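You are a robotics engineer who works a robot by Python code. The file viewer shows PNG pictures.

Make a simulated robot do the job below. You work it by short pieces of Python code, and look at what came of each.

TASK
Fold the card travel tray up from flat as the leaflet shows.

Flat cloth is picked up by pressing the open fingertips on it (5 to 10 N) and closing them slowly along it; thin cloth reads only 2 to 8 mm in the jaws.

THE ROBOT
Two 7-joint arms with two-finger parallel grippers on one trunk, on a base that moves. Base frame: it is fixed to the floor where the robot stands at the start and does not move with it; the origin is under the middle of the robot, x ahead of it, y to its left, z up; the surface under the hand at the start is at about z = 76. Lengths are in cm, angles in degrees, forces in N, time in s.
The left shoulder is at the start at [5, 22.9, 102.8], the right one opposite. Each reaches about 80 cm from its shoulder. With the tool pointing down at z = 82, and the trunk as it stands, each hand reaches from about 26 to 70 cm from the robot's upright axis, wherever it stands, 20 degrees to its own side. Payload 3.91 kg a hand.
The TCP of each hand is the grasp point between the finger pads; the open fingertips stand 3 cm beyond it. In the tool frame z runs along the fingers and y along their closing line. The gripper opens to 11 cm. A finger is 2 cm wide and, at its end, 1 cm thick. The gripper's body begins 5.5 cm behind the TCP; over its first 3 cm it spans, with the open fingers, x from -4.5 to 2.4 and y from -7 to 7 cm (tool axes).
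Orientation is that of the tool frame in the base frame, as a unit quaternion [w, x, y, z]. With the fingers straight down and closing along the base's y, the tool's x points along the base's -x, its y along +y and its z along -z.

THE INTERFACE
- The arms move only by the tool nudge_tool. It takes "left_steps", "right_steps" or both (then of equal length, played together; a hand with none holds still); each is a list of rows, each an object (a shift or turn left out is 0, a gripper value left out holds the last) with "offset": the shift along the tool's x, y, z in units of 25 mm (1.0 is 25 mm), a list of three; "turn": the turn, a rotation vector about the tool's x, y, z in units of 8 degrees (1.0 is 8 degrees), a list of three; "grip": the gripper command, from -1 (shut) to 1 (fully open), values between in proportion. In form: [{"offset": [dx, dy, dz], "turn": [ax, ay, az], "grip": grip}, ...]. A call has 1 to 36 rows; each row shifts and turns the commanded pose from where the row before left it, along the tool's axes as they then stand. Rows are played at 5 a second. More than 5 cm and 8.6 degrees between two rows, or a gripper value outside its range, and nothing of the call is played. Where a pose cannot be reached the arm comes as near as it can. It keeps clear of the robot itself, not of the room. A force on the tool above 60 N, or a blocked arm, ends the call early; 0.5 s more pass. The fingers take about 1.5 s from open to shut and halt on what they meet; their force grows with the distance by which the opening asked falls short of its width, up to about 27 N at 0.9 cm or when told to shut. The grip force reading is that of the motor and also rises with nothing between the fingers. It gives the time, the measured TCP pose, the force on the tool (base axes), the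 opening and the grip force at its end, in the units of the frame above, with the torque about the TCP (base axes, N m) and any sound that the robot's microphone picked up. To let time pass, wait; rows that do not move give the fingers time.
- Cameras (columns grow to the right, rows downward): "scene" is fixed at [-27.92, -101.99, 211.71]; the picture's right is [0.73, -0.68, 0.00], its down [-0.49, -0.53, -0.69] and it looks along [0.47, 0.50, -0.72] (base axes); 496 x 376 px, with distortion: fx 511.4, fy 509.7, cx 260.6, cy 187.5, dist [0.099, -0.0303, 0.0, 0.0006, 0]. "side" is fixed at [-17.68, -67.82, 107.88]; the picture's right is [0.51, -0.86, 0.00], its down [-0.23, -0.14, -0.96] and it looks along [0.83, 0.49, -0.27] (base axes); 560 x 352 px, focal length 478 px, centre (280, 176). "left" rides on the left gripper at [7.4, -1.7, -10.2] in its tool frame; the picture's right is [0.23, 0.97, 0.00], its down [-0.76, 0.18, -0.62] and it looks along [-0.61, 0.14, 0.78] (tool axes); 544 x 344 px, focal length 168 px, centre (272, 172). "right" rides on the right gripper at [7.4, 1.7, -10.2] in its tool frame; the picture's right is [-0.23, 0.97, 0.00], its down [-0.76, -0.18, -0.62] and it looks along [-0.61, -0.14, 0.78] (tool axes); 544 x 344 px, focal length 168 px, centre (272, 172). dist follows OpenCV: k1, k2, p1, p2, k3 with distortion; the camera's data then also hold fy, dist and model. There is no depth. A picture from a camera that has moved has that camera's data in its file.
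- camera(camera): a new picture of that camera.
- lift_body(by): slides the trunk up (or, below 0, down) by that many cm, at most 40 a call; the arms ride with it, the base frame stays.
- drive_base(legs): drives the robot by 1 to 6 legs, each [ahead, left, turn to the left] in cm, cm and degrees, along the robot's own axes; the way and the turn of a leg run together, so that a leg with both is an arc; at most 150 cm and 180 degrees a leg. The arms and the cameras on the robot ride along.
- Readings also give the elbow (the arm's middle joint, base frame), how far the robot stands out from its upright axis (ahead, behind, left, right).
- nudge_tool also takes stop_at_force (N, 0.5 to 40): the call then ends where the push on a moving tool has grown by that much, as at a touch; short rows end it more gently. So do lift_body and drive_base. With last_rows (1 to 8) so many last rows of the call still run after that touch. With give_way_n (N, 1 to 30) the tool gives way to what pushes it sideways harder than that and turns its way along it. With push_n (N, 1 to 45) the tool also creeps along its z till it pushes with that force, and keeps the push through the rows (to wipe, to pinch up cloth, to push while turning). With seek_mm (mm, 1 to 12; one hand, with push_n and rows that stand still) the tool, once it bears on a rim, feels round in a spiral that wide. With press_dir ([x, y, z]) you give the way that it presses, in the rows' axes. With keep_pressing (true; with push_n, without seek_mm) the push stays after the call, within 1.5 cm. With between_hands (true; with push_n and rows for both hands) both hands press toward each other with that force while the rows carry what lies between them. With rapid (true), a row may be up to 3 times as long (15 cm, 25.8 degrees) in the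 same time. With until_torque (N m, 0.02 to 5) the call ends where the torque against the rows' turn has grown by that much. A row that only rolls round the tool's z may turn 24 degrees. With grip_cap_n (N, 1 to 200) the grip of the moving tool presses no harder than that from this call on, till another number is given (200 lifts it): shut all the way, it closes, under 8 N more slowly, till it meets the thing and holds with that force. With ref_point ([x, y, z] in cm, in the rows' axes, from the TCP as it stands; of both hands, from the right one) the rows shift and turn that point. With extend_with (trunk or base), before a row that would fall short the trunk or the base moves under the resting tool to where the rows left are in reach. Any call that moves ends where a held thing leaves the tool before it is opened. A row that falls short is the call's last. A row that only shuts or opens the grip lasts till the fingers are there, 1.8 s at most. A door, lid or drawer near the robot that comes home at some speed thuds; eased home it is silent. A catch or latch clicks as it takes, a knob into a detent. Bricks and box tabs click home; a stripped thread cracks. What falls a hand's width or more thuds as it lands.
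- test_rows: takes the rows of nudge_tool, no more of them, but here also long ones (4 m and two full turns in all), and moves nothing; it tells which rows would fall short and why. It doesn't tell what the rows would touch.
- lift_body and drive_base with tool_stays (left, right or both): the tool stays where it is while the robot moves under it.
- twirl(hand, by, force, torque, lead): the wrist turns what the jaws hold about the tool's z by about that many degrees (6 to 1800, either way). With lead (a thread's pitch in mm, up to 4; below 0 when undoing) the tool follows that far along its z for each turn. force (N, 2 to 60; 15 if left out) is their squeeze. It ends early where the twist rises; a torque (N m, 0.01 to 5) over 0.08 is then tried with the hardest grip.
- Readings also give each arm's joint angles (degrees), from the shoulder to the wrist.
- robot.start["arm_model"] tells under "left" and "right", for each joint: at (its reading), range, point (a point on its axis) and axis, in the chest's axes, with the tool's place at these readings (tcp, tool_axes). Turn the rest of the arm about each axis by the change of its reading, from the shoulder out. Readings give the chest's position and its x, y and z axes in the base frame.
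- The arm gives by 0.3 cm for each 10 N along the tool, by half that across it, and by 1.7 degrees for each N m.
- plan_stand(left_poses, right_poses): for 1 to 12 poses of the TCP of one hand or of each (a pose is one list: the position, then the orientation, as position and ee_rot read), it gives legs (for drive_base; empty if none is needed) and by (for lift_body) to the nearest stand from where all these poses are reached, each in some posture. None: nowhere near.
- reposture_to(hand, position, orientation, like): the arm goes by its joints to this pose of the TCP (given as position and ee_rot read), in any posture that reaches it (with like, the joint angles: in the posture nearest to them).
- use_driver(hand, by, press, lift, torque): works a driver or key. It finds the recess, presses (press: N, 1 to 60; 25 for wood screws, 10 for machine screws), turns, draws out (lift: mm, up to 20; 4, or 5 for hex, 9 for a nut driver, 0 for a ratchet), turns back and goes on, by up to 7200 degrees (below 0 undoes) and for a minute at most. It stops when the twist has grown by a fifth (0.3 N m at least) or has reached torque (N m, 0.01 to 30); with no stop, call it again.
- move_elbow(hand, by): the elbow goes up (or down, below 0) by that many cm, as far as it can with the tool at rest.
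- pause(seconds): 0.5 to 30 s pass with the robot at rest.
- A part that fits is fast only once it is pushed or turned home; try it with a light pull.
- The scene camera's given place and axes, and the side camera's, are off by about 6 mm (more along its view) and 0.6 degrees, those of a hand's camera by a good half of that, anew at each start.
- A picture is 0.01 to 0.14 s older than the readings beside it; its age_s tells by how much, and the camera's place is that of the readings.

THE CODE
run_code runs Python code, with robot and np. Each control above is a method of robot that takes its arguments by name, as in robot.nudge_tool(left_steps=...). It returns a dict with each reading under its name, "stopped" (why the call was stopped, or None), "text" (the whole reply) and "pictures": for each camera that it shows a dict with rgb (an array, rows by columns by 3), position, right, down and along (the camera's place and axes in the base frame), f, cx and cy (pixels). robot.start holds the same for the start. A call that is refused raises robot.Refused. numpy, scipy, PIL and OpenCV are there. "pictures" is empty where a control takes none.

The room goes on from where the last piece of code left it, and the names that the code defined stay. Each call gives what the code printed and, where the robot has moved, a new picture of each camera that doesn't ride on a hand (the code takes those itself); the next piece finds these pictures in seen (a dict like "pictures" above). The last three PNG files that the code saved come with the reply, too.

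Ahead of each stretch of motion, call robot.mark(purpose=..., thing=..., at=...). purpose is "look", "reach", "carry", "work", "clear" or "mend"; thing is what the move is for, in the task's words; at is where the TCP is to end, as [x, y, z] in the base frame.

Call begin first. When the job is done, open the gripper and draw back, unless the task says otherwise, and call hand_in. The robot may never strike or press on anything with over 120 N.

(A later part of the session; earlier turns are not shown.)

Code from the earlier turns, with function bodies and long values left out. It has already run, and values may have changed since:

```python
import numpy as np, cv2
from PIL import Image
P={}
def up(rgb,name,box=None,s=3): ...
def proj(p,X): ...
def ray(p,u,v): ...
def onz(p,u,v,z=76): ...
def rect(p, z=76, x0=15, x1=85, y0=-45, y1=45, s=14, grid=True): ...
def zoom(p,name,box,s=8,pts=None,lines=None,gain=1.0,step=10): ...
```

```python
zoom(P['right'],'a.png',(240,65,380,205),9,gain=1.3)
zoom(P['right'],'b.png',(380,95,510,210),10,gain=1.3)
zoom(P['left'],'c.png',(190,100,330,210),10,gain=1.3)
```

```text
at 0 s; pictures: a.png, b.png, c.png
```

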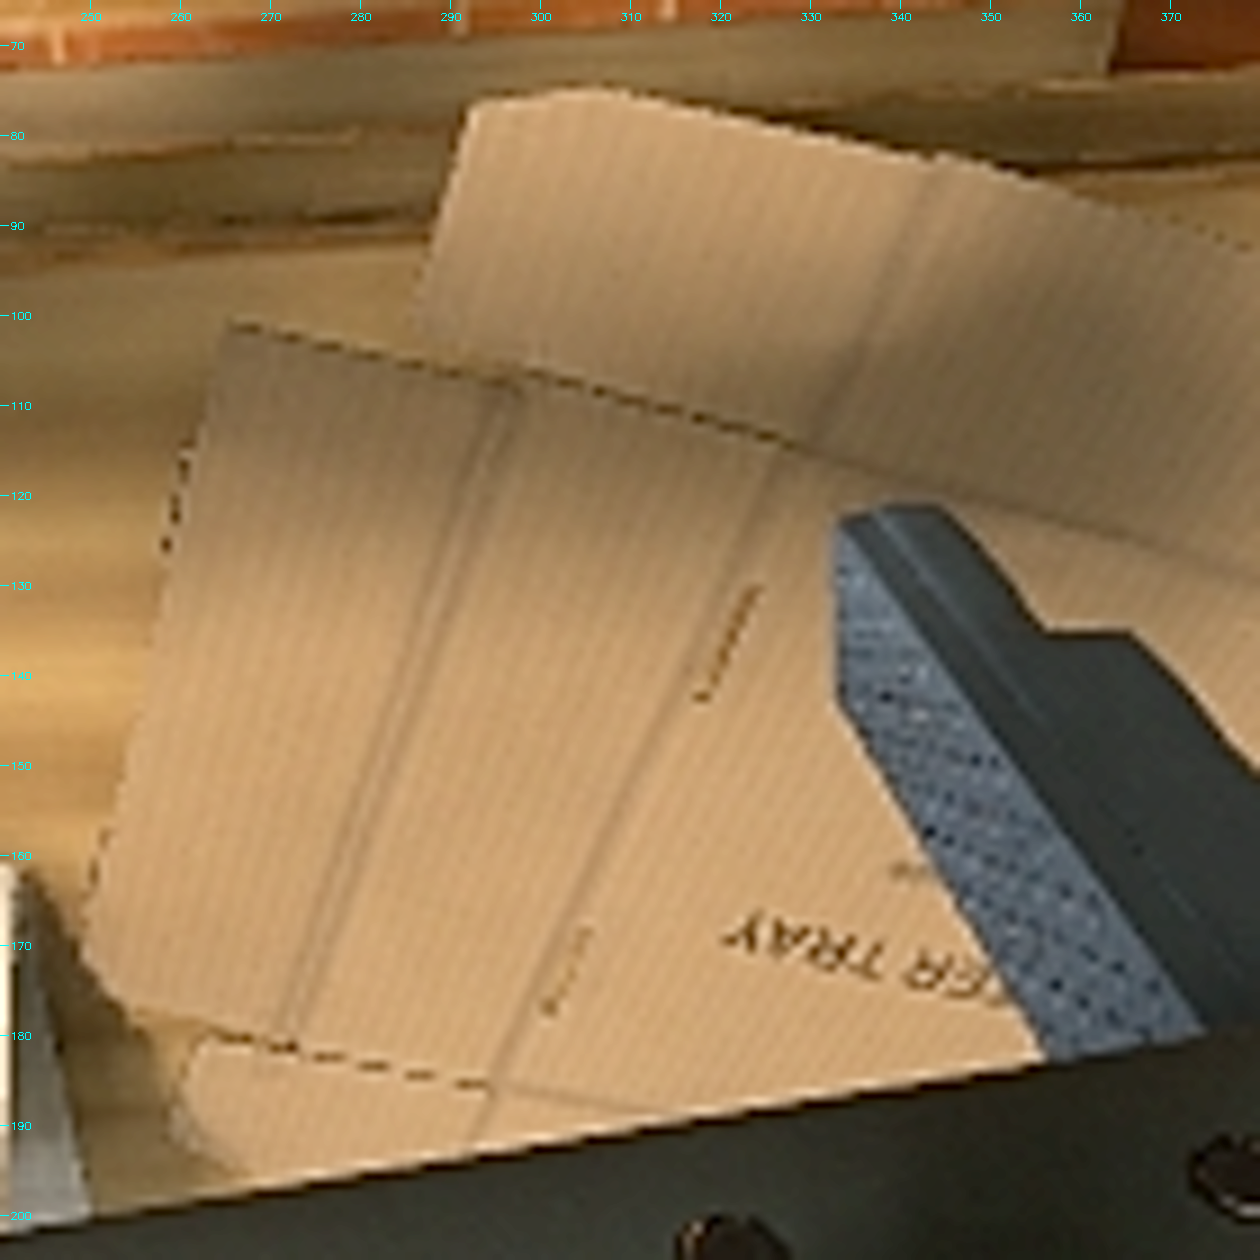

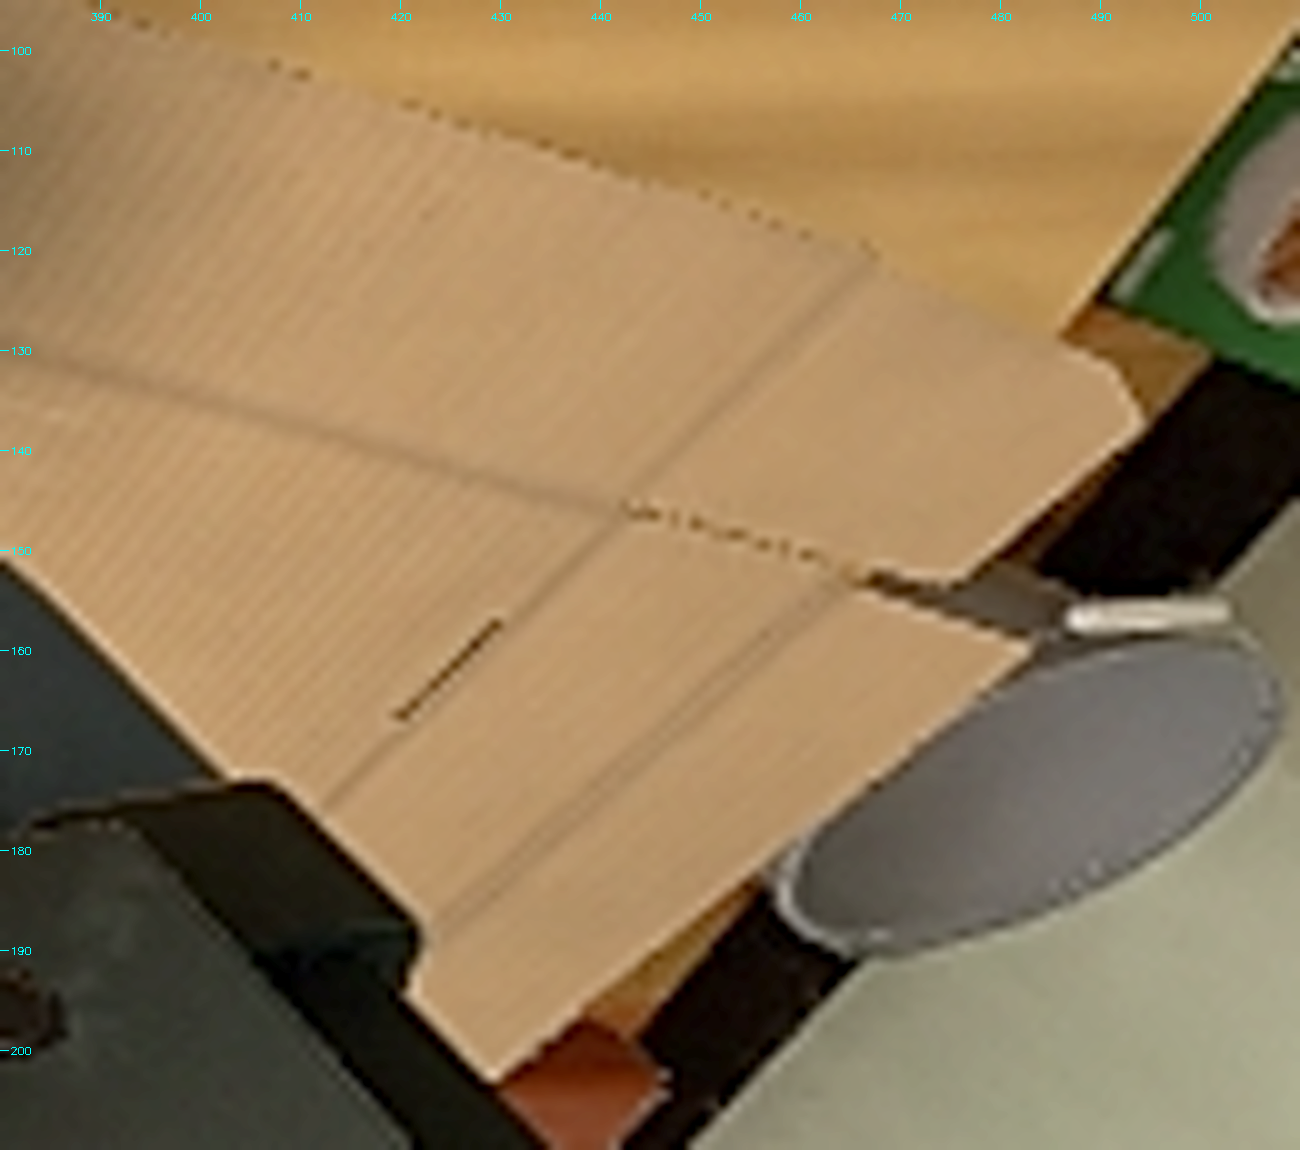

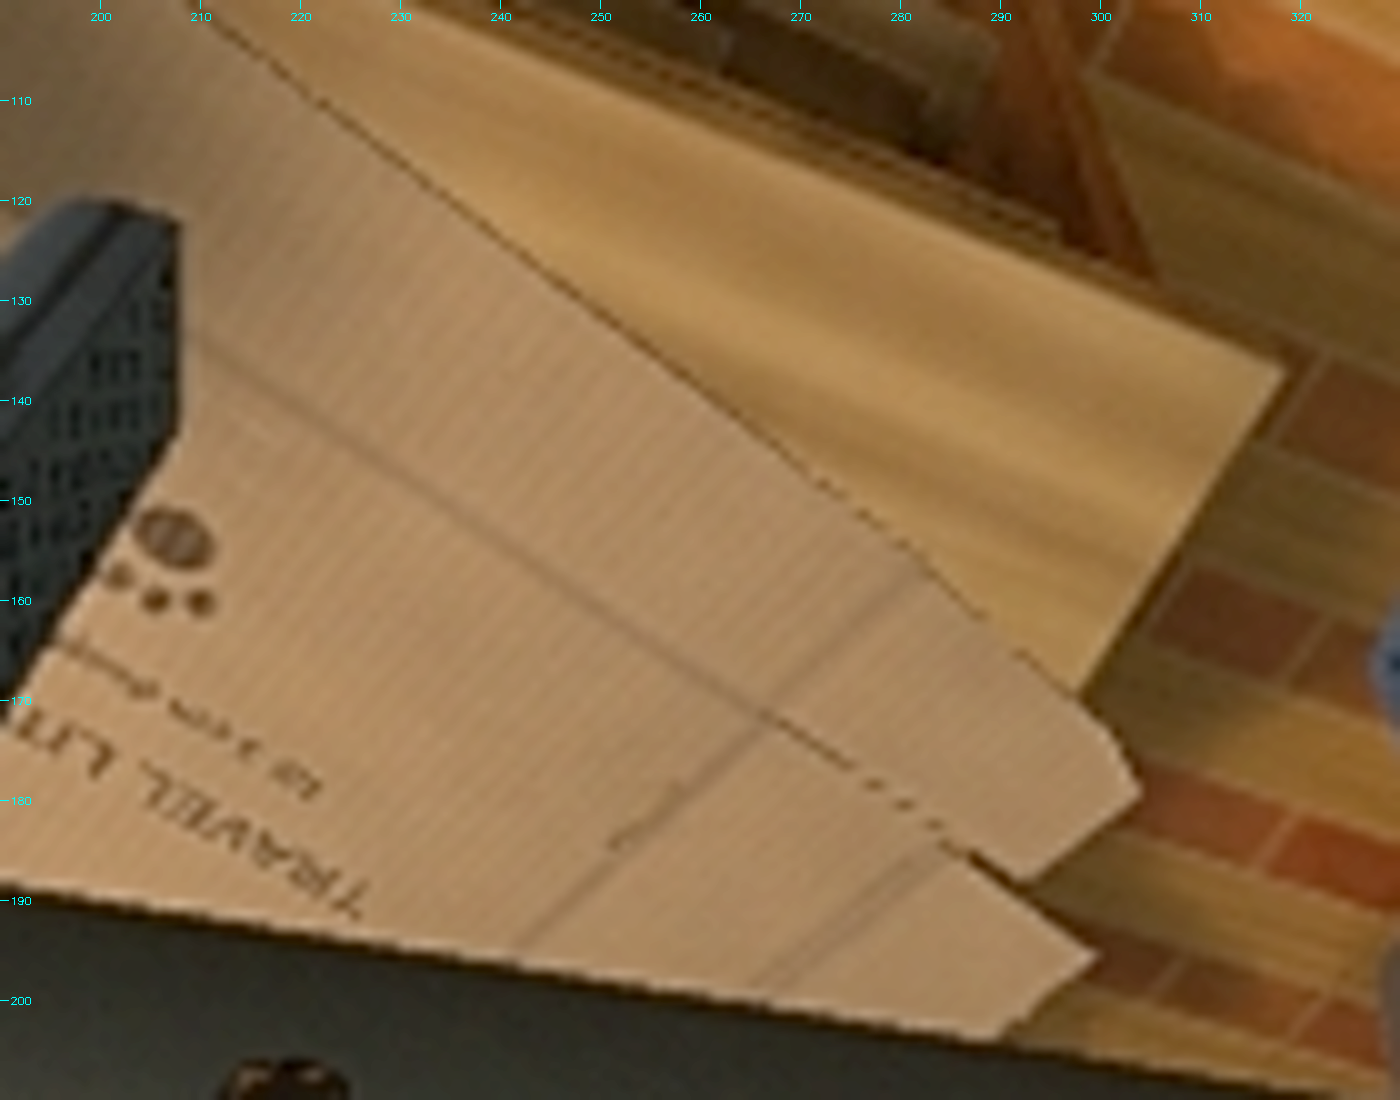

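```python
from scipy.optimize import least_squares
from scipy.spatial.transform import Rotation as Rot, Slerp
obs={'side':dict(NR=(165.5,203.6),NL=(123.6,168.2),nwR=(130.4,210.3),nwL=(95,172.3),eNRb=(183.2,220.5),eNRt=(157.5,226.2),eNLt=(93.5,162.1),eNLb=(112.9,160),iLn=(112.5,156.2),iLf=(188.2,147.4),iRn=(199.4,227.1),FR=(267.7,185.2),FL=(208.8,156.6),fwR=(293.6,180.9),fwL=(232.3,154.1),tFL=(211.8,142),tNL=(47.4,176.6)),
'left':dict(NR=(153,95),nwR=(164.4,66.4),eNRt=(99.3,28.6),iRn=(66.9,41.3),FR=(127.3,161),NL=(266,171.2),nwL=(281.8,156.3),eNLt=(304.2,179.3),eNLb=(292.5,188.1),iLn=(299.8,195.6),tNL=(318.6,137.2)),
'right':dict(NR=(329.4,114.8),nwR=(344.2,82),eNRt=(292.4,76.6),iRn=(265.6,100.9),FR=(295.2,185.7),NL=(442,146.1),nwL=(467.8,120),eNLt=(494.4,137.2),eNLb=(475.5,153.3),iLn=(483.6,159.7),tNL=(526,76)),
'scene':dict(tNL=(172,137.8),tFL=(282.2,94),FL=(272,125),FR=(297,180.5),iLf=(261.3,103),iLn=(210.8,111),eNLt=(198,120),fwR=(315,176.7),fwL=(289.2,122.5),NR=(234.5,192))}
names=sorted({k for o in obs.values() for k in o}); cams=list(obs)
def adj(p,d):
    R=Rot.from_rotvec(np.radians(d[:3])).as_matrix(); q=dict(p)
    for k in('right','down','along'): q[k]=R@p[k]
    q['position']=p['position']+d[3:6]; return q
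X0=[]
for n in names:
    c=[c for c in ('left','right','scene','side') if n in obs[c]][0]; X0.append(onz(P[c],*obs[c][n]))
def res(x):
    r=[];X=x[24:].reshape(-1,3)
    for i,c in enumerate(cams):
        d=x[6*i:6*i+6]; p=adj(P[c],d); k=1 if c in('side','scene') else .55
        r+=list(d[:3]/(.5*k))+list(d[3:]/(.5*k))
        for n,uv in obs[c].items(): r+=list((proj(p,X[names.index(n)])-uv)/.5)
    zf=np.mean([X[names.index(n)][2] for n in('NR','NL','FR','FL')])
    for n in('NR','NL','FR','FL'): r.append((X[names.index(n)][2]-zf)/.03)
    for n in('tNL','tFL'): r.append((X[names.index(n)][2]-zf+.3)/.1)
    r+=list((X[:,2]-76.3)/3)
    return np.array(r)
s=least_squares(res,np.r_[np.zeros(24),np.ravel(X0)])
np.set_printoptions(precision=2,suppress=True,linewidth=150)
print(s.cost); print(dict(zip(cams,s.x[:24].reshape(4,6))))
XP=dict(zip(names,s.x[24:].reshape(-1,3)))
for n in names: print(n,XP[n])
CAL={c:s.x[6*i:6*i+6].copy() for i,c in enumerate(cams)}
for a,b in (('NR','NL'),('FR','FL'),('NR','FR'),('NL','FL'),('NR','nwR'),('NL','nwL'),('FR','fwR'),('NR','iRn'),('NL','iLn'),('NL','eNLb')):
    d=XP[b]-XP[a]; print(a,b,np.linalg.norm(d).round(2),np.degrees(np.arctan2(d[1],d[0])).round(1))
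```

```text
14.325650270220674
{'side': array([ 0.08,  0.33, -0.16, -0.07, -0.15, -0.4 ]), 'left': array([-0.11, -0.08,  0.2 ,  0.19, -0.07, -0.18]), 'right': array([ 0.19, -0.05, -0.  , -0.08,  0.03,  0.34]), 'scene': array([ 0.07,  0.61,  0.57, -0.29,  0.3 , -0.03])}
FL [84.66 16.31 76.12]
FR [ 69.58 -12.84  76.11]
NL [63.97 27.31 76.12]
NR [48.6  -1.84 76.12]
eNLb [68.88 37.32 76.05]
eNLt [64.37 39.65 76.07]
eNRb [ 42.85 -11.53  76.3 ]
eNRt [38.78 -9.16 76.12]
fwL [90.93 12.7  76.03]
fwR [ 75.76 -16.09  76.03]
iLf [91.5  30.02 76.05]
iLn [71.88 40.82 76.01]
iRn [ 42.19 -15.79  76.12]
nwL [57.52 30.52 76.18]
nwR [42.28  1.37 76.06]
tFL [102.49  29.21  75.81]
tNL [49.83 38.31 75.78]
NR NL 32.95 62.2
FR FL 32.82 62.6
NR FR 23.69 -27.7
NL FL 23.43 -28.0
NR nwR 7.09 153.1
NL nwL 7.2 153.6
FR fwR 6.98 -27.8
NR iRn 15.35 -114.7
NL iLn 15.66 59.6
NL eNLb 11.15 63.8
at 0 s; pictures: none, as the robot has not moved
```

```python
C={c:adj(P[c],CAL[c]) for c in cams}
def tri(obsl):
    A=np.zeros((3,3));b=np.zeros(3)
    for p,(u,v) in obsl:
        d=ray(p,u,v);M=np.eye(3)-np.outer(d,d);A+=M;b+=M@p['position']
    return np.linalg.solve(A,b)
print('leaflet top-left',tri([(C['scene'],(338.5,146.5)),(C['side'],(338.4,67.6))]))
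print('leaflet bottom-left',tri([(C['scene'],(297.3,219.5)),(C['side'],(291,213)),(C['right'],(241.5,161))]))
print('back-left',onz(C['left'],71,165,75.8))
zoom(P['scene'],'a.png',(20,200,260,376),5,gain=1.6,step=20)
Image.fromarray(rect(C['scene'],z=15,x0=-45,x1=55,y0=-55,y1=55,s=9)).save('b.png')
zoom(P['scene'],'c.png',(120,30,280,190),7,gain=1.6,step=20)
print(robot.start['text'])
```

```text
leaflet top-left [ 70.77 -28.69 102.39]
leaflet bottom-left [ 56.24 -26.36  76.21]
back-left [ 75.46 -29.83  75.8 ]
clock: 0.0
left_position: [40.18, 23.61, 106.11]
left_ee_rot: [-0.001, -0.001, 1.0, 0.0]
left_ft_force: [-0.5, 0.9, 0.2]
left_ft_torque: [0.0, -0.01, 0.02]
left_opening: 11.04
left_grasp_force: 0.0
left_joint angles: [113.8, 50.2, -78.4, 101.6, -67.2, 115.2, -121.8]
left_elbow: [24.54, 45.48, 111.82]
right_position: [39.36, -13.74, 104.64]
right_ee_rot: [0.0, 0.0, 1.0, 0.0]
right_ft_force: [-0.2, -0.3, 0.4]
right_ft_torque: [0.0, 0.01, -0.02]
right_opening: 11.01
right_grasp_force: 0.0
right_joint angles: [105.0, 35.0, -69.0, 102.7, -69.8, 115.2, -105.4]
right_elbow: [30.43, -39.03, 110.55]
trunk travel left (down, up): [-24.8, 25.5]
robot x, y, heading: [-0.02, 0.25, 0.1]
stands out: [44.8, 29.5, 52.2, 45.9]
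chest position: [-0.02, -0.1, 102.83]
chest axes: [[1.0, 0.0, 0.0], [0.0, 1.0, 0.0], [0.0, 0.0, 1.0]]
at 0 s; pictures: a.png, b.png, c.png
```

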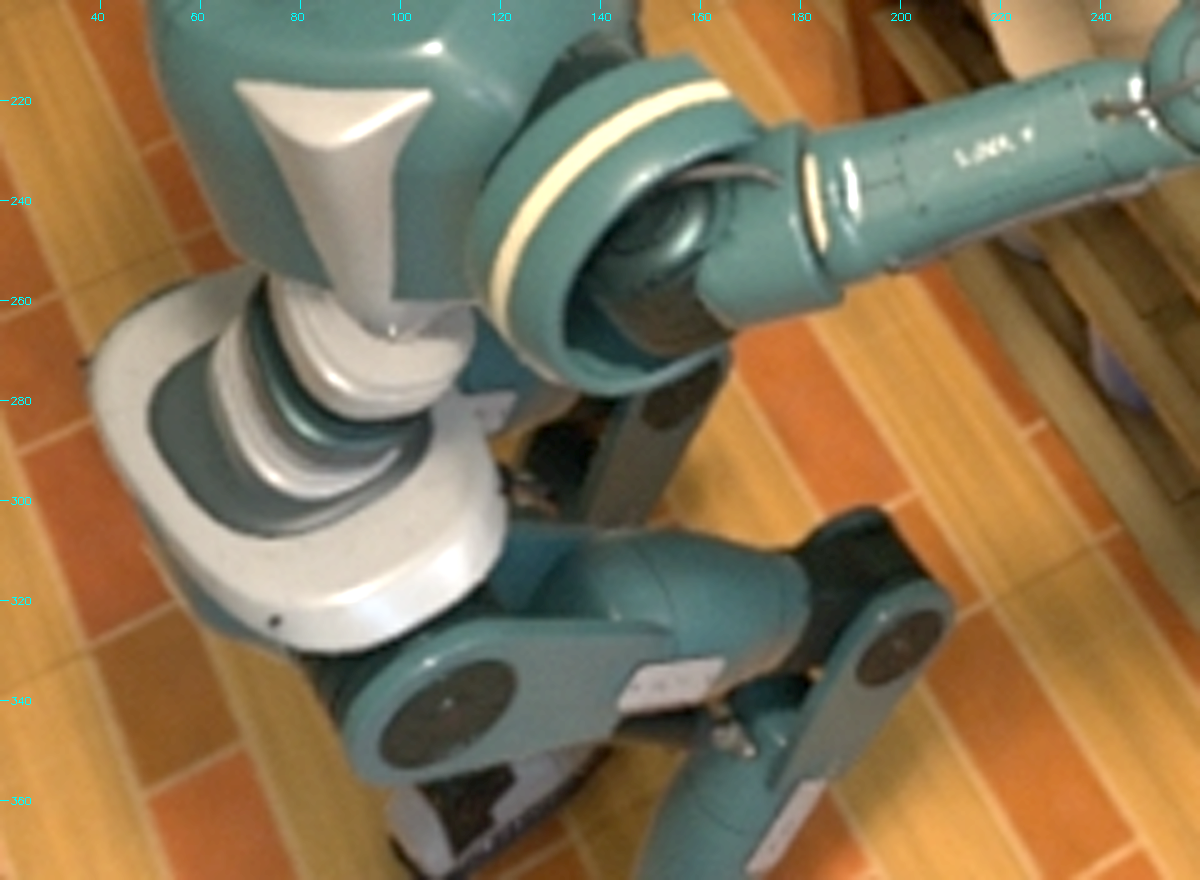

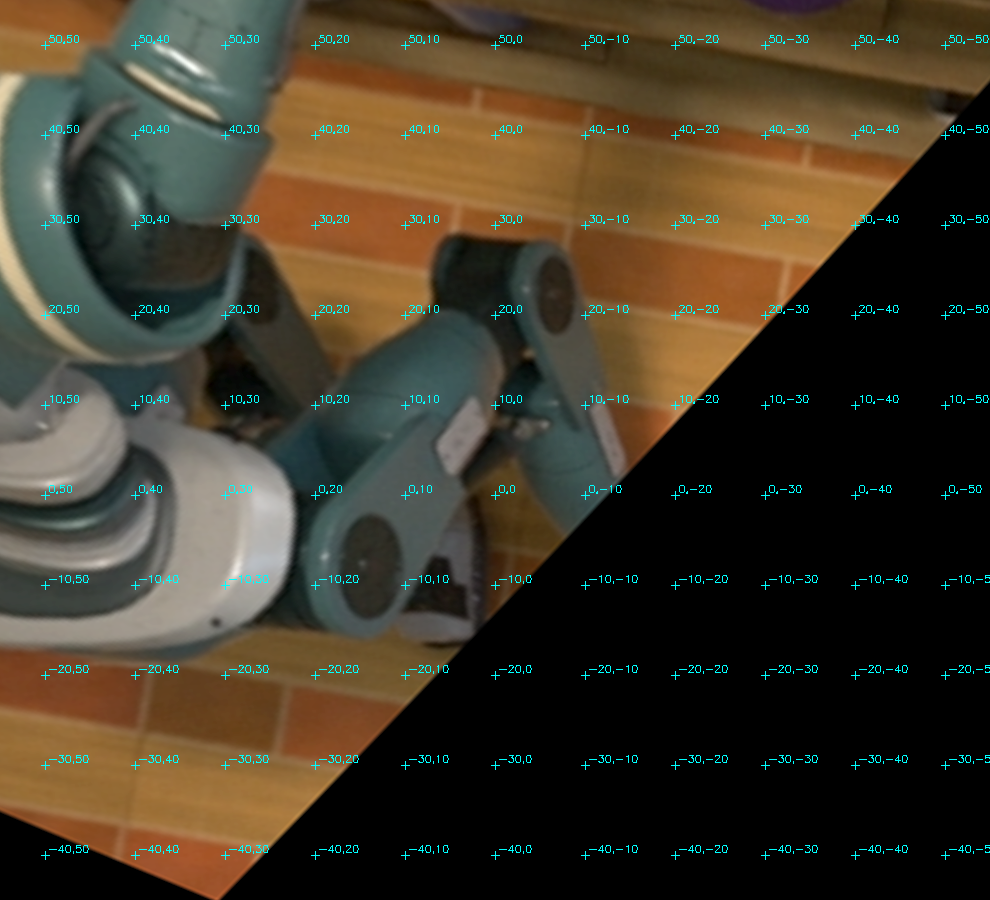

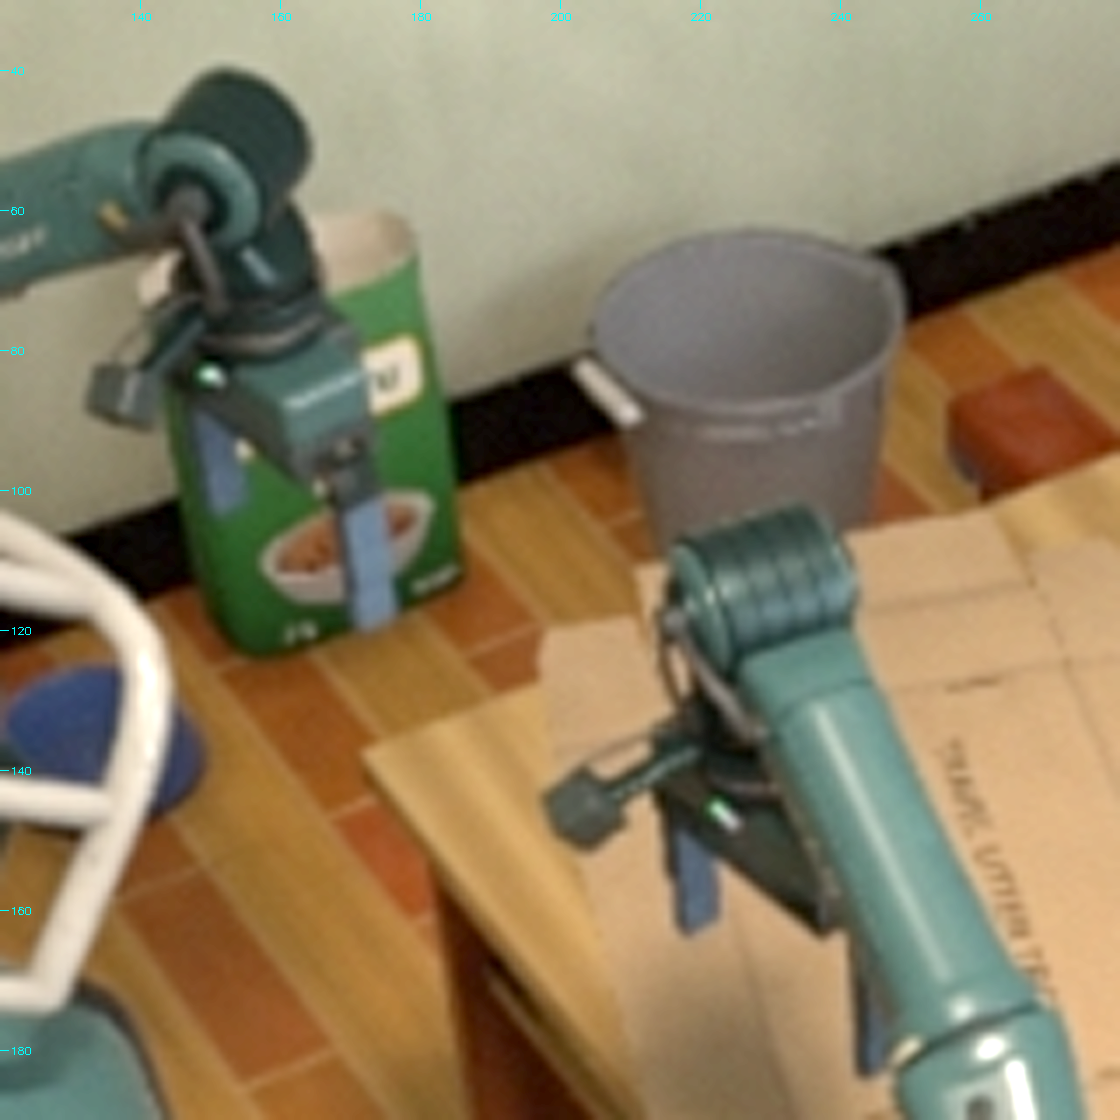

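```python
for z in (25,30,35): print('knee',onz(C['scene'],209,328,z),onz(C['scene'],200,329,z))
AM=robot.start['arm_model']
def fk(h,q,full=False):
    m=AM[h]; R=np.eye(3); t=np.zeros(3); pts=[]
    for i in range(7):
        p=np.array(m['point'][i]); pts.append(R@p+t)
        Ri=Rot.from_rotvec(np.array(m['axis'][i])*np.radians(q[i]-m['at'][i])).as_matrix()
        t=t+R@(p-Ri@p); R=R@Ri
    pos=R@np.array(m['tcp'])+t; Rt=R@np.array(m['tool_axes']).T
    return (pos,Rt,pts) if full else (pos,Rt)
def ik(h,pos,R,q0=None,w=0.004):
    m=AM[h]; lo,hi=np.array(m['range']).T
    q0=np.clip(np.array(m['at'] if q0 is None else q0),lo+1,hi-1)
    def f(q):
        p,Rt=fk(h,q); return np.r_[p-pos,Rot.from_matrix(Rt@R.T).as_rotvec()*20,w*(q-q0)]
    s=least_squares(f,q0,bounds=(lo,hi)); return s.x,np.linalg.norm(s.fun[:6])
for h in('left','right'):
    pt=np.array(AM[h]['point']); print(h,np.linalg.norm(pt[3]-pt[1]),np.linalg.norm(pt[5]-pt[3]))
def Rz(a): return Rot.from_euler('z',a,degrees=True).as_matrix()
def Rx(a): return Rot.from_euler('x',a,degrees=True).as_matrix()
def Ry(a): return Rot.from_euler('y',a,degrees=True).as_matrix()
def down(hd): # tool pointing down, tool x (camera side) at heading hd
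    return Rz(hd)@np.diag([1.,-1,-1])
for D in (48,52,55):
  for lift in (0,6):
    for nm,u,v,hd in (('far',16,-4,90),('near',-16,-4,90),('end',0,-30,0)):
        q,e=ik('right',np.array([D+u,v,79-102.83-lift]),down(hd),[80,30,-70,70,-70,90,0])
        print(D,lift,nm,q.round(0),round(e,2))
```

```text
knee [ 22.63 -13.4   25.  ] [ 19.77 -11.31  25.  ]
knee [ 21.27 -15.76  30.  ] [ 18.48 -13.73  30.  ]
knee [ 19.91 -18.13  35.  ] [ 17.2  -16.15  35.  ]
left 31.06545830983345 30.073283824683994
right 31.063484994443236 30.069868639553448
48 0 far [ 85. -14. -91.   8. -91.  84. -68.] 0.73
48 0 near [  79.   25.  -89.  121. -101.   92.    6.] 0.0
48 0 end [ 76.  56. -79.  96. -98.  90.  39.] 0.0
48 6 far [ 80. -14. -92.   8. -92.  78. -68.] 1.29
48 6 near [  72.   25.  -94.  118. -110.   88.    5.] 0.0
48 6 end [  70.   54.  -82.   93. -102.   83.   38.] 0.01
52 0 far [ 85. -13. -91.   8. -91.  79. -69.] 3.51
52 0 near [  80.   25.  -88.  114. -100.   91.   -1.] 0.0
52 0 end [ 78.  50. -81.  85. -98.  89.  34.] 0.0
52 6 far [ 80. -13. -92.   8. -93.  72. -69.] 4.06
52 6 near [  74.   24.  -93.  111. -107.   86.   -2.] 0.0
52 6 end [  72.   48.  -83.   82. -101.   82.   33.] 0.0
55 0 far [ 85. -12. -91.   8. -92.  75. -70.] 5.62
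55 0 near [ 80.  24. -88. 108. -99.  91.  -6.] 0.0
55 0 end [ 80.  45. -82.  75. -97.  89.  30.] 0.0
55 6 far [ 80. -12. -91.   8. -93.  69. -70.] 6.18
55 6 near [  75.   23.  -93.  105. -106.   85.   -7.] 0.0
55 6 end [ 74.  43. -84.  72. -99.  82.  29.] 0.0
at 0 s; pictures: none, as the robot has not moved
```

```python
for nm,uv in dict(wall1=(20,160),wall2=(195,95),bowl=(137,133),bag=(165,122),cab_leg=(192,190),cabfront=(245,318)).items(): print(nm,onz(C['scene'],*uv,0))
def q2R(q): return Rot.from_quat([q[1],q[2],q[3],q[0]]).as_matrix()
def R2q(R): x,y,z,w=Rot.from_matrix(R).as_quat(); return [w,x,y,z]
Rr=q2R(robot.start['right_ee_rot']); pr=np.array(robot.start['right_position'])
def tool_on(u,v,ax,val):
    o=Rr.T@(P['right']['position']-pr); d=Rr.T@ray(P['right'],u,v); return o+d*(val-o[ax])/d[ax]
for uv in ((332.7,122.8),(337.5,121.3),(344.5,121),(356,135),(365.5,135),(403,173)): print(uv,tool_on(*uv,0,1.0))
for uv in ((332.7,122.8),(332.8,143.5),(356.5,182.5),(374,179.5)): print('pad',uv,tool_on(*uv,1,5.5))
zoom(P['right'],'a.png',(320,110,450,240),9,gain=2.2)
zoom(P['left'],'b.png',(310,135,450,275),8,gain=2.2)
zoom(P['side'],'c.png',(0,0,330,130),4,gain=1.4,step=20)
```

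```text
wall1 [ 16.13 160.23   0.  ]
wall2 [131.17 141.77   0.  ]
bowl [ 80.06 134.86   0.  ]
bag [ 99.31 131.91  -0.  ]
cab_leg [75.38 71.86  0.  ]
cabfront [44.54 -8.87  0.  ]
(332.7, 122.8) [1.   5.41 3.06]
(337.5, 121.3) [1.   5.82 3.15]
(344.5, 121) [1.   6.31 2.93]
(356, 135) [1.   6.26 0.43]
(365.5, 135) [1.   6.79 0.19]
(403, 173) [ 1.    6.81 -3.93]
pad (332.7, 122.8) [0.83 5.5  3.41]
pad (332.8, 143.5) [-1.2   5.5   3.42]
pad (356.5, 182.5) [-1.06  5.5  -2.08]
pad (374, 179.5) [ 0.87  5.5  -3.93]
at 0 s; pictures: a.png, b.png, c.png
```

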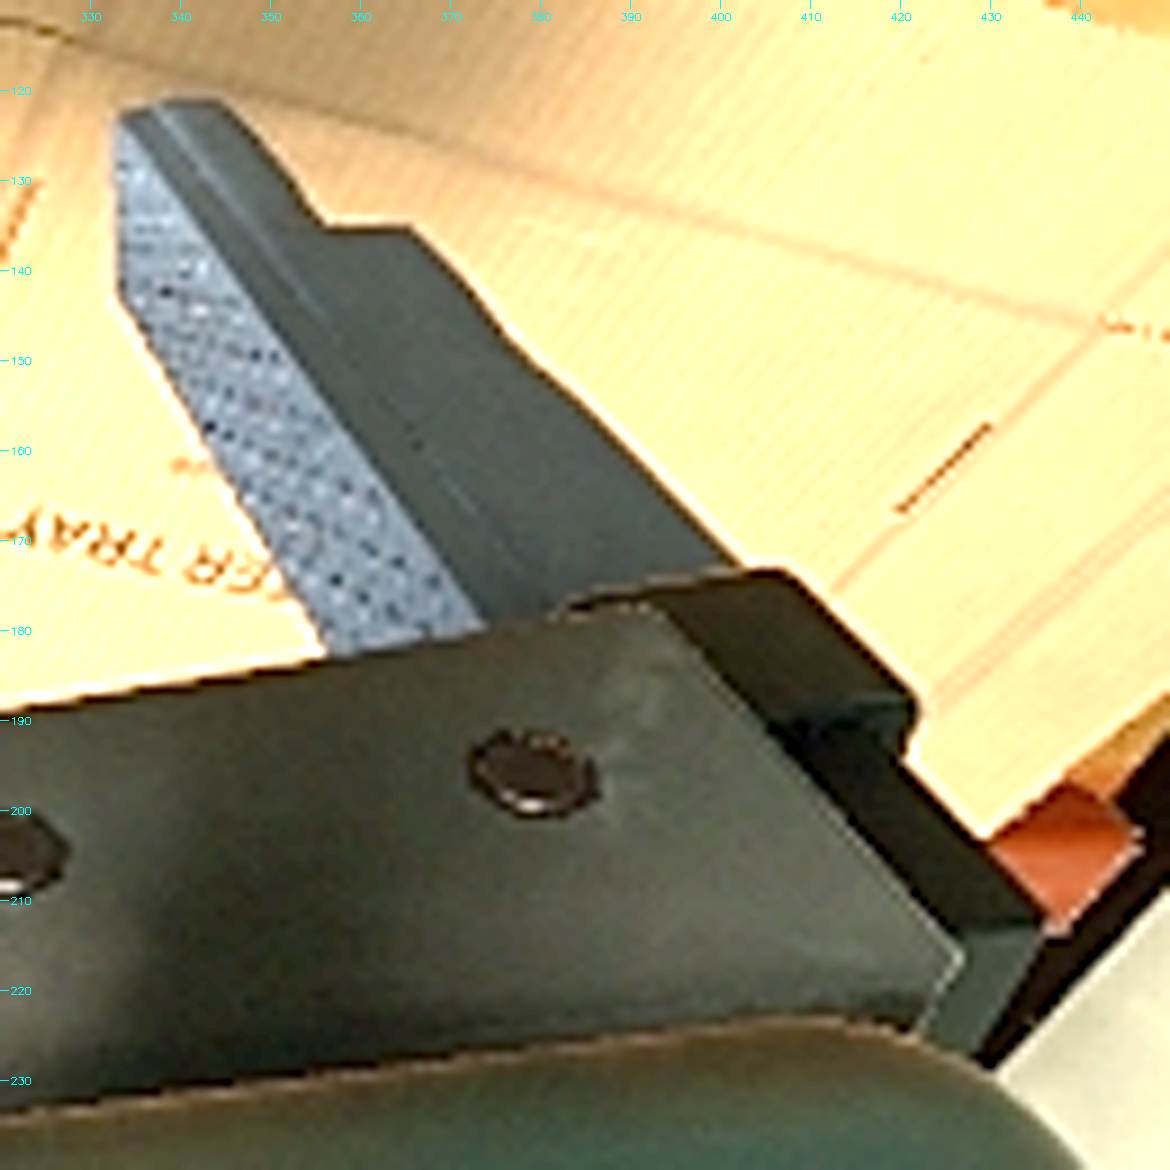

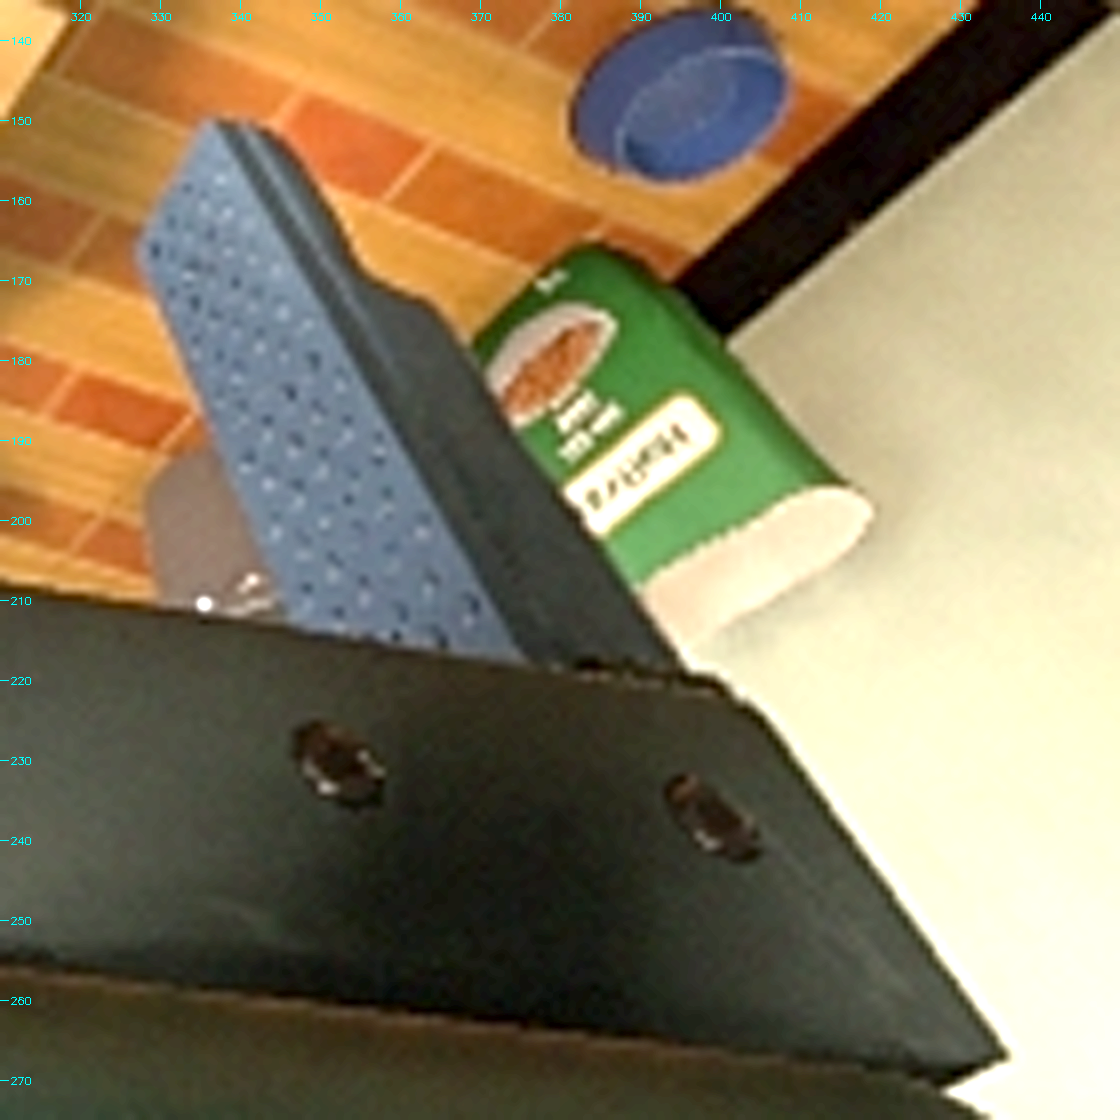

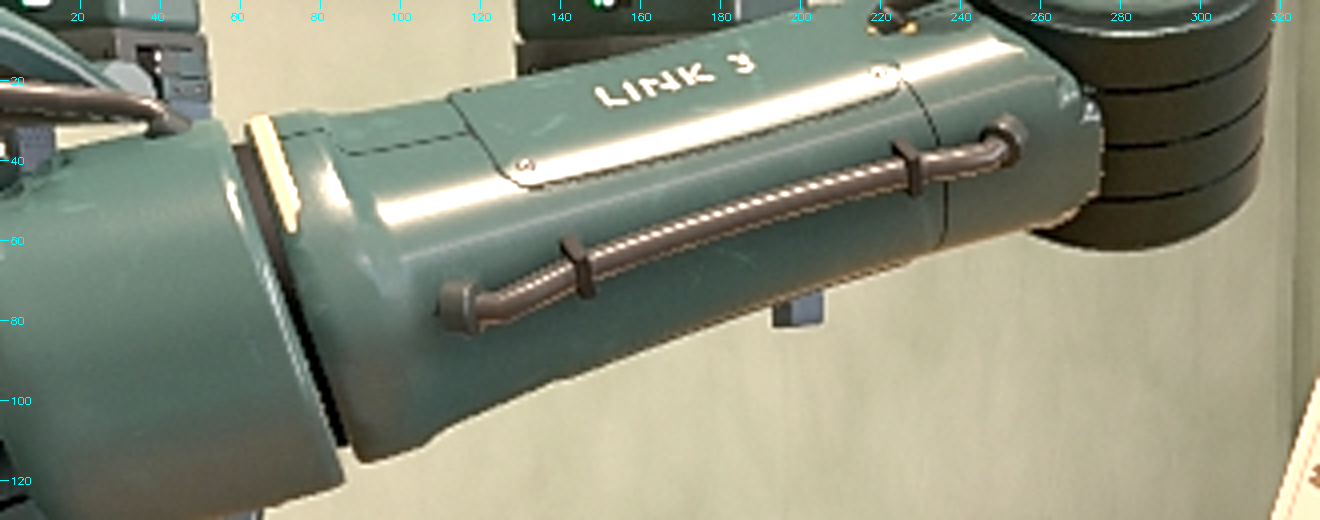

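```python
ST={}
def upd(r,show=True):
    for k,v in r.items():
        if k not in('pictures','text'): ST[k]=v
    if show: print(r['text'])
    return r
robot.mark(purpose='reach',thing='card travel tray',at=[60,-4,90])
r=upd(robot.drive_base(legs=[[14.4,20.6,-9.9]]))
```

```text
clock: 2.5
left_position: [59.65, 35.61, 106.23]
left_ee_rot: [0.0, 0.085, 0.996, 0.001]
left_ft_force: [-0.1, 0.4, -0.3]
left_ft_torque: [-0.03, -0.01, 0.02]
left_opening: 11.04
left_grasp_force: 0.1
left_joint angles: [113.8, 50.2, -78.4, 101.6, -67.2, 115.2, -121.8]
left_elbow: [47.86, 59.94, 111.5]
right_position: [52.44, -1.15, 104.58]
right_ee_rot: [0.0, 0.085, 0.996, 0.001]
right_ft_force: [0.0, 0.1, -0.3]
right_ft_torque: [0.02, 0.01, 0.0]
right_opening: 11.01
right_grasp_force: 0.1
right_joint angles: [105.0, 35.0, -69.0, 102.7, -69.8, 115.2, -105.4]
right_elbow: [39.47, -24.62, 110.24]
trunk travel left (down, up): [-24.8, 25.5]
robot x, y, heading: [15.6, 19.29, -9.7]
stands out: [44.8, 29.5, 52.1, 45.9]
chest position: [16.01, 19.04, 102.73]
chest axes: [[0.9855, -0.1699, 0.0002], [0.1699, 0.9855, 0.0003], [-0.0002, -0.0003, 1.0]]
at 3 s; pictures: scene, side
```

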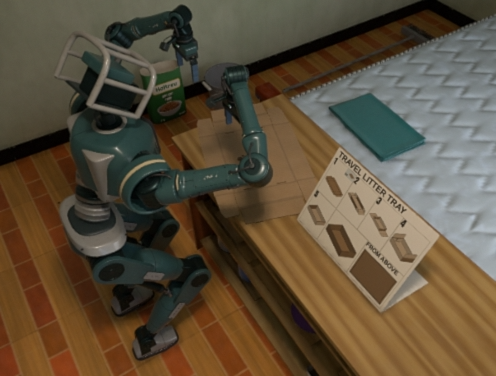

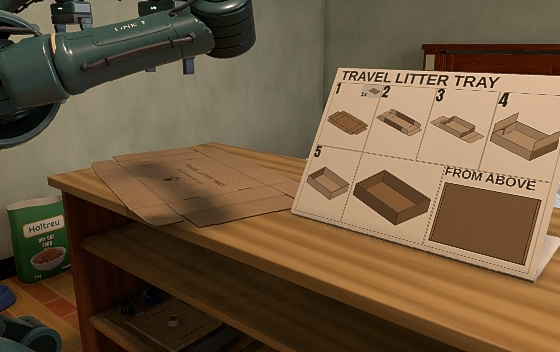

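```python
from scipy.interpolate import PchipInterpolator
CF=dict(o=np.array([66.7,7.24,75.8]),a=-27.7)
def c2b(p,cf=None): cf=cf or CF; return np.asarray(p,float)@Rz(cf['a']).T+cf['o']
def b2c(p,cf=None): cf=cf or CF; return (np.asarray(p,float)-cf['o'])@Rz(cf['a'])
def pose(pt,Rc,ref=(0,0,3),cf=None):
    cf=cf or CF; R=Rz(cf['a'])@Rc; return (c2b(pt,cf)-R@np.array(ref,float),R)
def cur(h): return (np.array(ST[h+'_position'],float),q2R(ST[h+'_ee_rot']))
def tip(h,ref=(0,0,3)): p,R=cur(h); return b2c(p+R@np.array(ref,float))
def frc(h): return np.array(ST[h+'_ft_force'])@Rz(CF['a'])
def trq(h): return np.array(ST[h+'_ft_torque'])@Rz(CF['a'])
def G(w): return float(np.clip(w/5.5-1,-1,1))
def torows(start,poses,grips=None):
    rows=[];p,R=start
    for i,(p2,R2) in enumerate(poses):
        d=dict(offset=[float(x) for x in R.T@(p2-p)/2.5],turn=[float(x) for x in np.degrees(Rot.from_matrix(R.T@R2).as_rotvec())/8])
        if grips and i in grips: d['grip']=G(grips[i])
        rows.append(d);p,R=p2,R2
    return rows
def ease(n,k=.3):
    t=(np.arange(n)+.5)/n; w=np.minimum(1,np.minimum(t,1-t)/k+.15); return np.cumsum(w)/w.sum()
def path(wps,n,k=.3):
    ps=np.array([w[0] for w in wps]); Rs=Rot.from_matrix([w[1] for w in wps])
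    d=np.linalg.norm(np.diff(ps,axis=0),axis=1); an=np.degrees((Rs[:-1].inv()*Rs[1:]).magnitude())
    s=np.r_[0,np.cumsum(np.maximum(np.maximum(d,an*.45),1e-3))]; s/=s[-1]
    t=np.clip(ease(n,k),0,1); return list(zip(PchipInterpolator(s,ps)(t),Slerp(s,Rs)(t).as_matrix()))
def brief(r):
    upd(r,False)
    ex=[l for l in r['text'].split('\n') if not l.startswith(('left_','right_','trunk','robot x','stands','chest'))]
    print('|'.join(ex),'stopped:',r['stopped'])
    for h in('left','right'):
        print(' ',h,'tip',tip(h),'F',frc(h),'T',trq(h),'open',ST[h+'_opening'],'elb',b2c(ST[h+'_elbow']).round(0),'q',np.round(ST[h+'_joint angles']).astype(int))
    return r
RL0=Rx(-25)@down(-90); RR0=down(90)
pl=path([cur('left'),pose((0,8.5,6),Rx(-23)@down(-95)),pose((0,7,1.7),RL0)],14)
pr_=path([cur('right'),pose((-1,-13,6),down(98)),pose((0,-13,1.3),RR0)],21,.2)
pl=path([cur('left'),pose((0,8.5,6),Rx(-23)@down(-95)),pose((0,7,1.7),RL0)],21,.2)
rl=torows(cur('left'),pl,{2:9}); rr=torows(cur('right'),pr_)
print(max(np.linalg.norm(x['turn'])*8 for x in rr+rl))
CF2=dict(o=np.array([0,0,75.8])+Rz(-9.8)@np.array([58.5,22,0]),a=-9.8)
rl2=torows(pl[-1],[pose((0,7,.7),RL0,cf=CF2)]); rr2=torows(pr_[-1],[pose((0,-13,.3),RR0,cf=CF2),pose((19.5,-10,0),Ry(3)@RR0,(0,5.5,3),cf=CF2),pose((-19.5,-10,0),Ry(-12)@RR0,(0,-5.5,3),cf=CF2),pose((0,-34,0),RR0,cf=CF2)])
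print(RR0,CF2)
print(robot.test_rows(left_steps=rl+rl2+[{}]*3,right_steps=rr+rr2)['text'])
```

```text
6.14244563477536
[[ 0.  1.  0.]
 [ 1. -0.  0.]
 [ 0.  0. -1.]] {'o': array([61.39, 11.72, 75.8 ]), 'a': -9.8}
every row is in reach
at 3 s; pictures: scene, side
```

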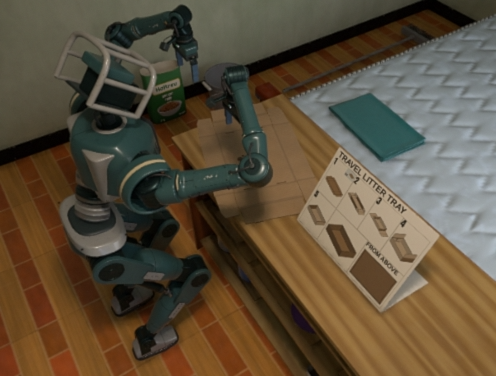

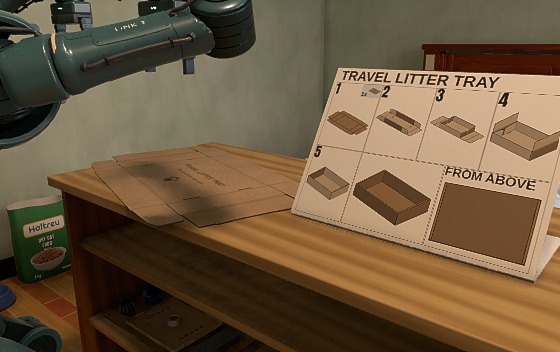

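```python
robot.mark(purpose='reach',thing='card travel tray',at=[float(x) for x in pr_[-1][0]])
r=brief(robot.nudge_tool(left_steps=rl,right_steps=rr))
CMD={'left':pl[-1],'right':pr_[-1]}
def snap(c):
    p=robot.camera(camera=c)['pictures'][c]
    if c in('scene','side'): return adj(p,CAL[c])
    R0=q2R(robot.start[c+'_ee_rot']); M=cur(c)[1]@R0.T
    return adj(p,np.r_[M@CAL[c][:3],M@CAL[c][3:]])
HW,HL,WH,EH,IH,EL=11.78,16.45,7.1,7.4,7.0,11.15
def cardlines(n=0,f=0,eNR=0,eFR=0,eNL=0,eFL=0,R=0,Ri=0,L=0,Li=0,cf=None):
    z0=.3; Ls=[[(-HW,-HL,z0),(HW,-HL,z0),(HW,HL,z0),(-HW,HL,z0),(-HW,-HL,z0)]]
    cs=lambda a:(np.cos(np.radians(a)),np.sin(np.radians(a)))
    for su,a,es in((-1,n,(eNR,eNL)),(1,f,(eFR,eFL))):
        c,s=cs(a); d=np.array([su*c,0,s]); nn=np.array([-su*s,0,c])
        A=np.array([su*HW,-HL,z0]);B=np.array([su*HW,HL,z0]); Ls.append([A,A+WH*d,B+WH*d,B])
        for sv,Q,e in((-1,A,es[0]),(1,B,es[1])):
            c2,s2=cs(e); g=np.array([0,sv*c2,0])+s2*nn
            Ls.append([Q,Q+EL*g+.6*d,Q+EL*g+5.5*d,Q+8.8*g+6.7*d,Q+6.9*d])
    for sv,a,b in((-1,R,Ri),(1,L,Li)):
        dd=lambda a:np.array([0,sv*cs(a)[0],cs(a)[1]]); U=np.array([1.,0,0])
        O=np.array([0,sv*HL,z0]);T=O+EH*dd(a);T2=T+.9*dd(a+b/2);E=T2+IH*dd(a+b)
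        Ls.append([O-HW*U,T-HW*U,T+HW*U,O+HW*U]); Ls.append([T2-11.3*U,E-11.3*U,E+11.3*U,T2+11.3*U,T2-11.3*U])
    return [c2b(np.array(l),cf) for l in Ls]
def hands(lines=None,s=2.5,gain=1.4):
    global PL,PR
    PL=snap('left');PR=snap('right')
    zoom(PL,'l.png',(0,0,544,260),s,lines=lines,gain=gain,step=40); zoom(PR,'r.png',(0,0,544,260),s,lines=lines,gain=gain,step=40)
hands(cardlines())
```

```text
clock: 7.2|left joints allow a turn about the tool's z of: [100.0, -260.0]|right joints allow a turn about the tool's z of: [190.0, -150.0] stopped: None
  left tip [-0.05  6.9   1.89] F [-0.04 -0.14 -0.6 ] T [ 0.01  0.   -0.01] open 8.99 elb [-27.  28.  26.] q [ 89  21 -98  67 -65  71 -68]
  right tip [  0.03 -13.07   1.51] F [-0.75 -0.28  0.4 ] T [-0.   -0.04 -0.01] open 11.01 elb [ -8. -41.  30.] q [  98   36 -106   96  -85   78  -13]
at 7 s; pictures: scene, side, l.png, r.png
```

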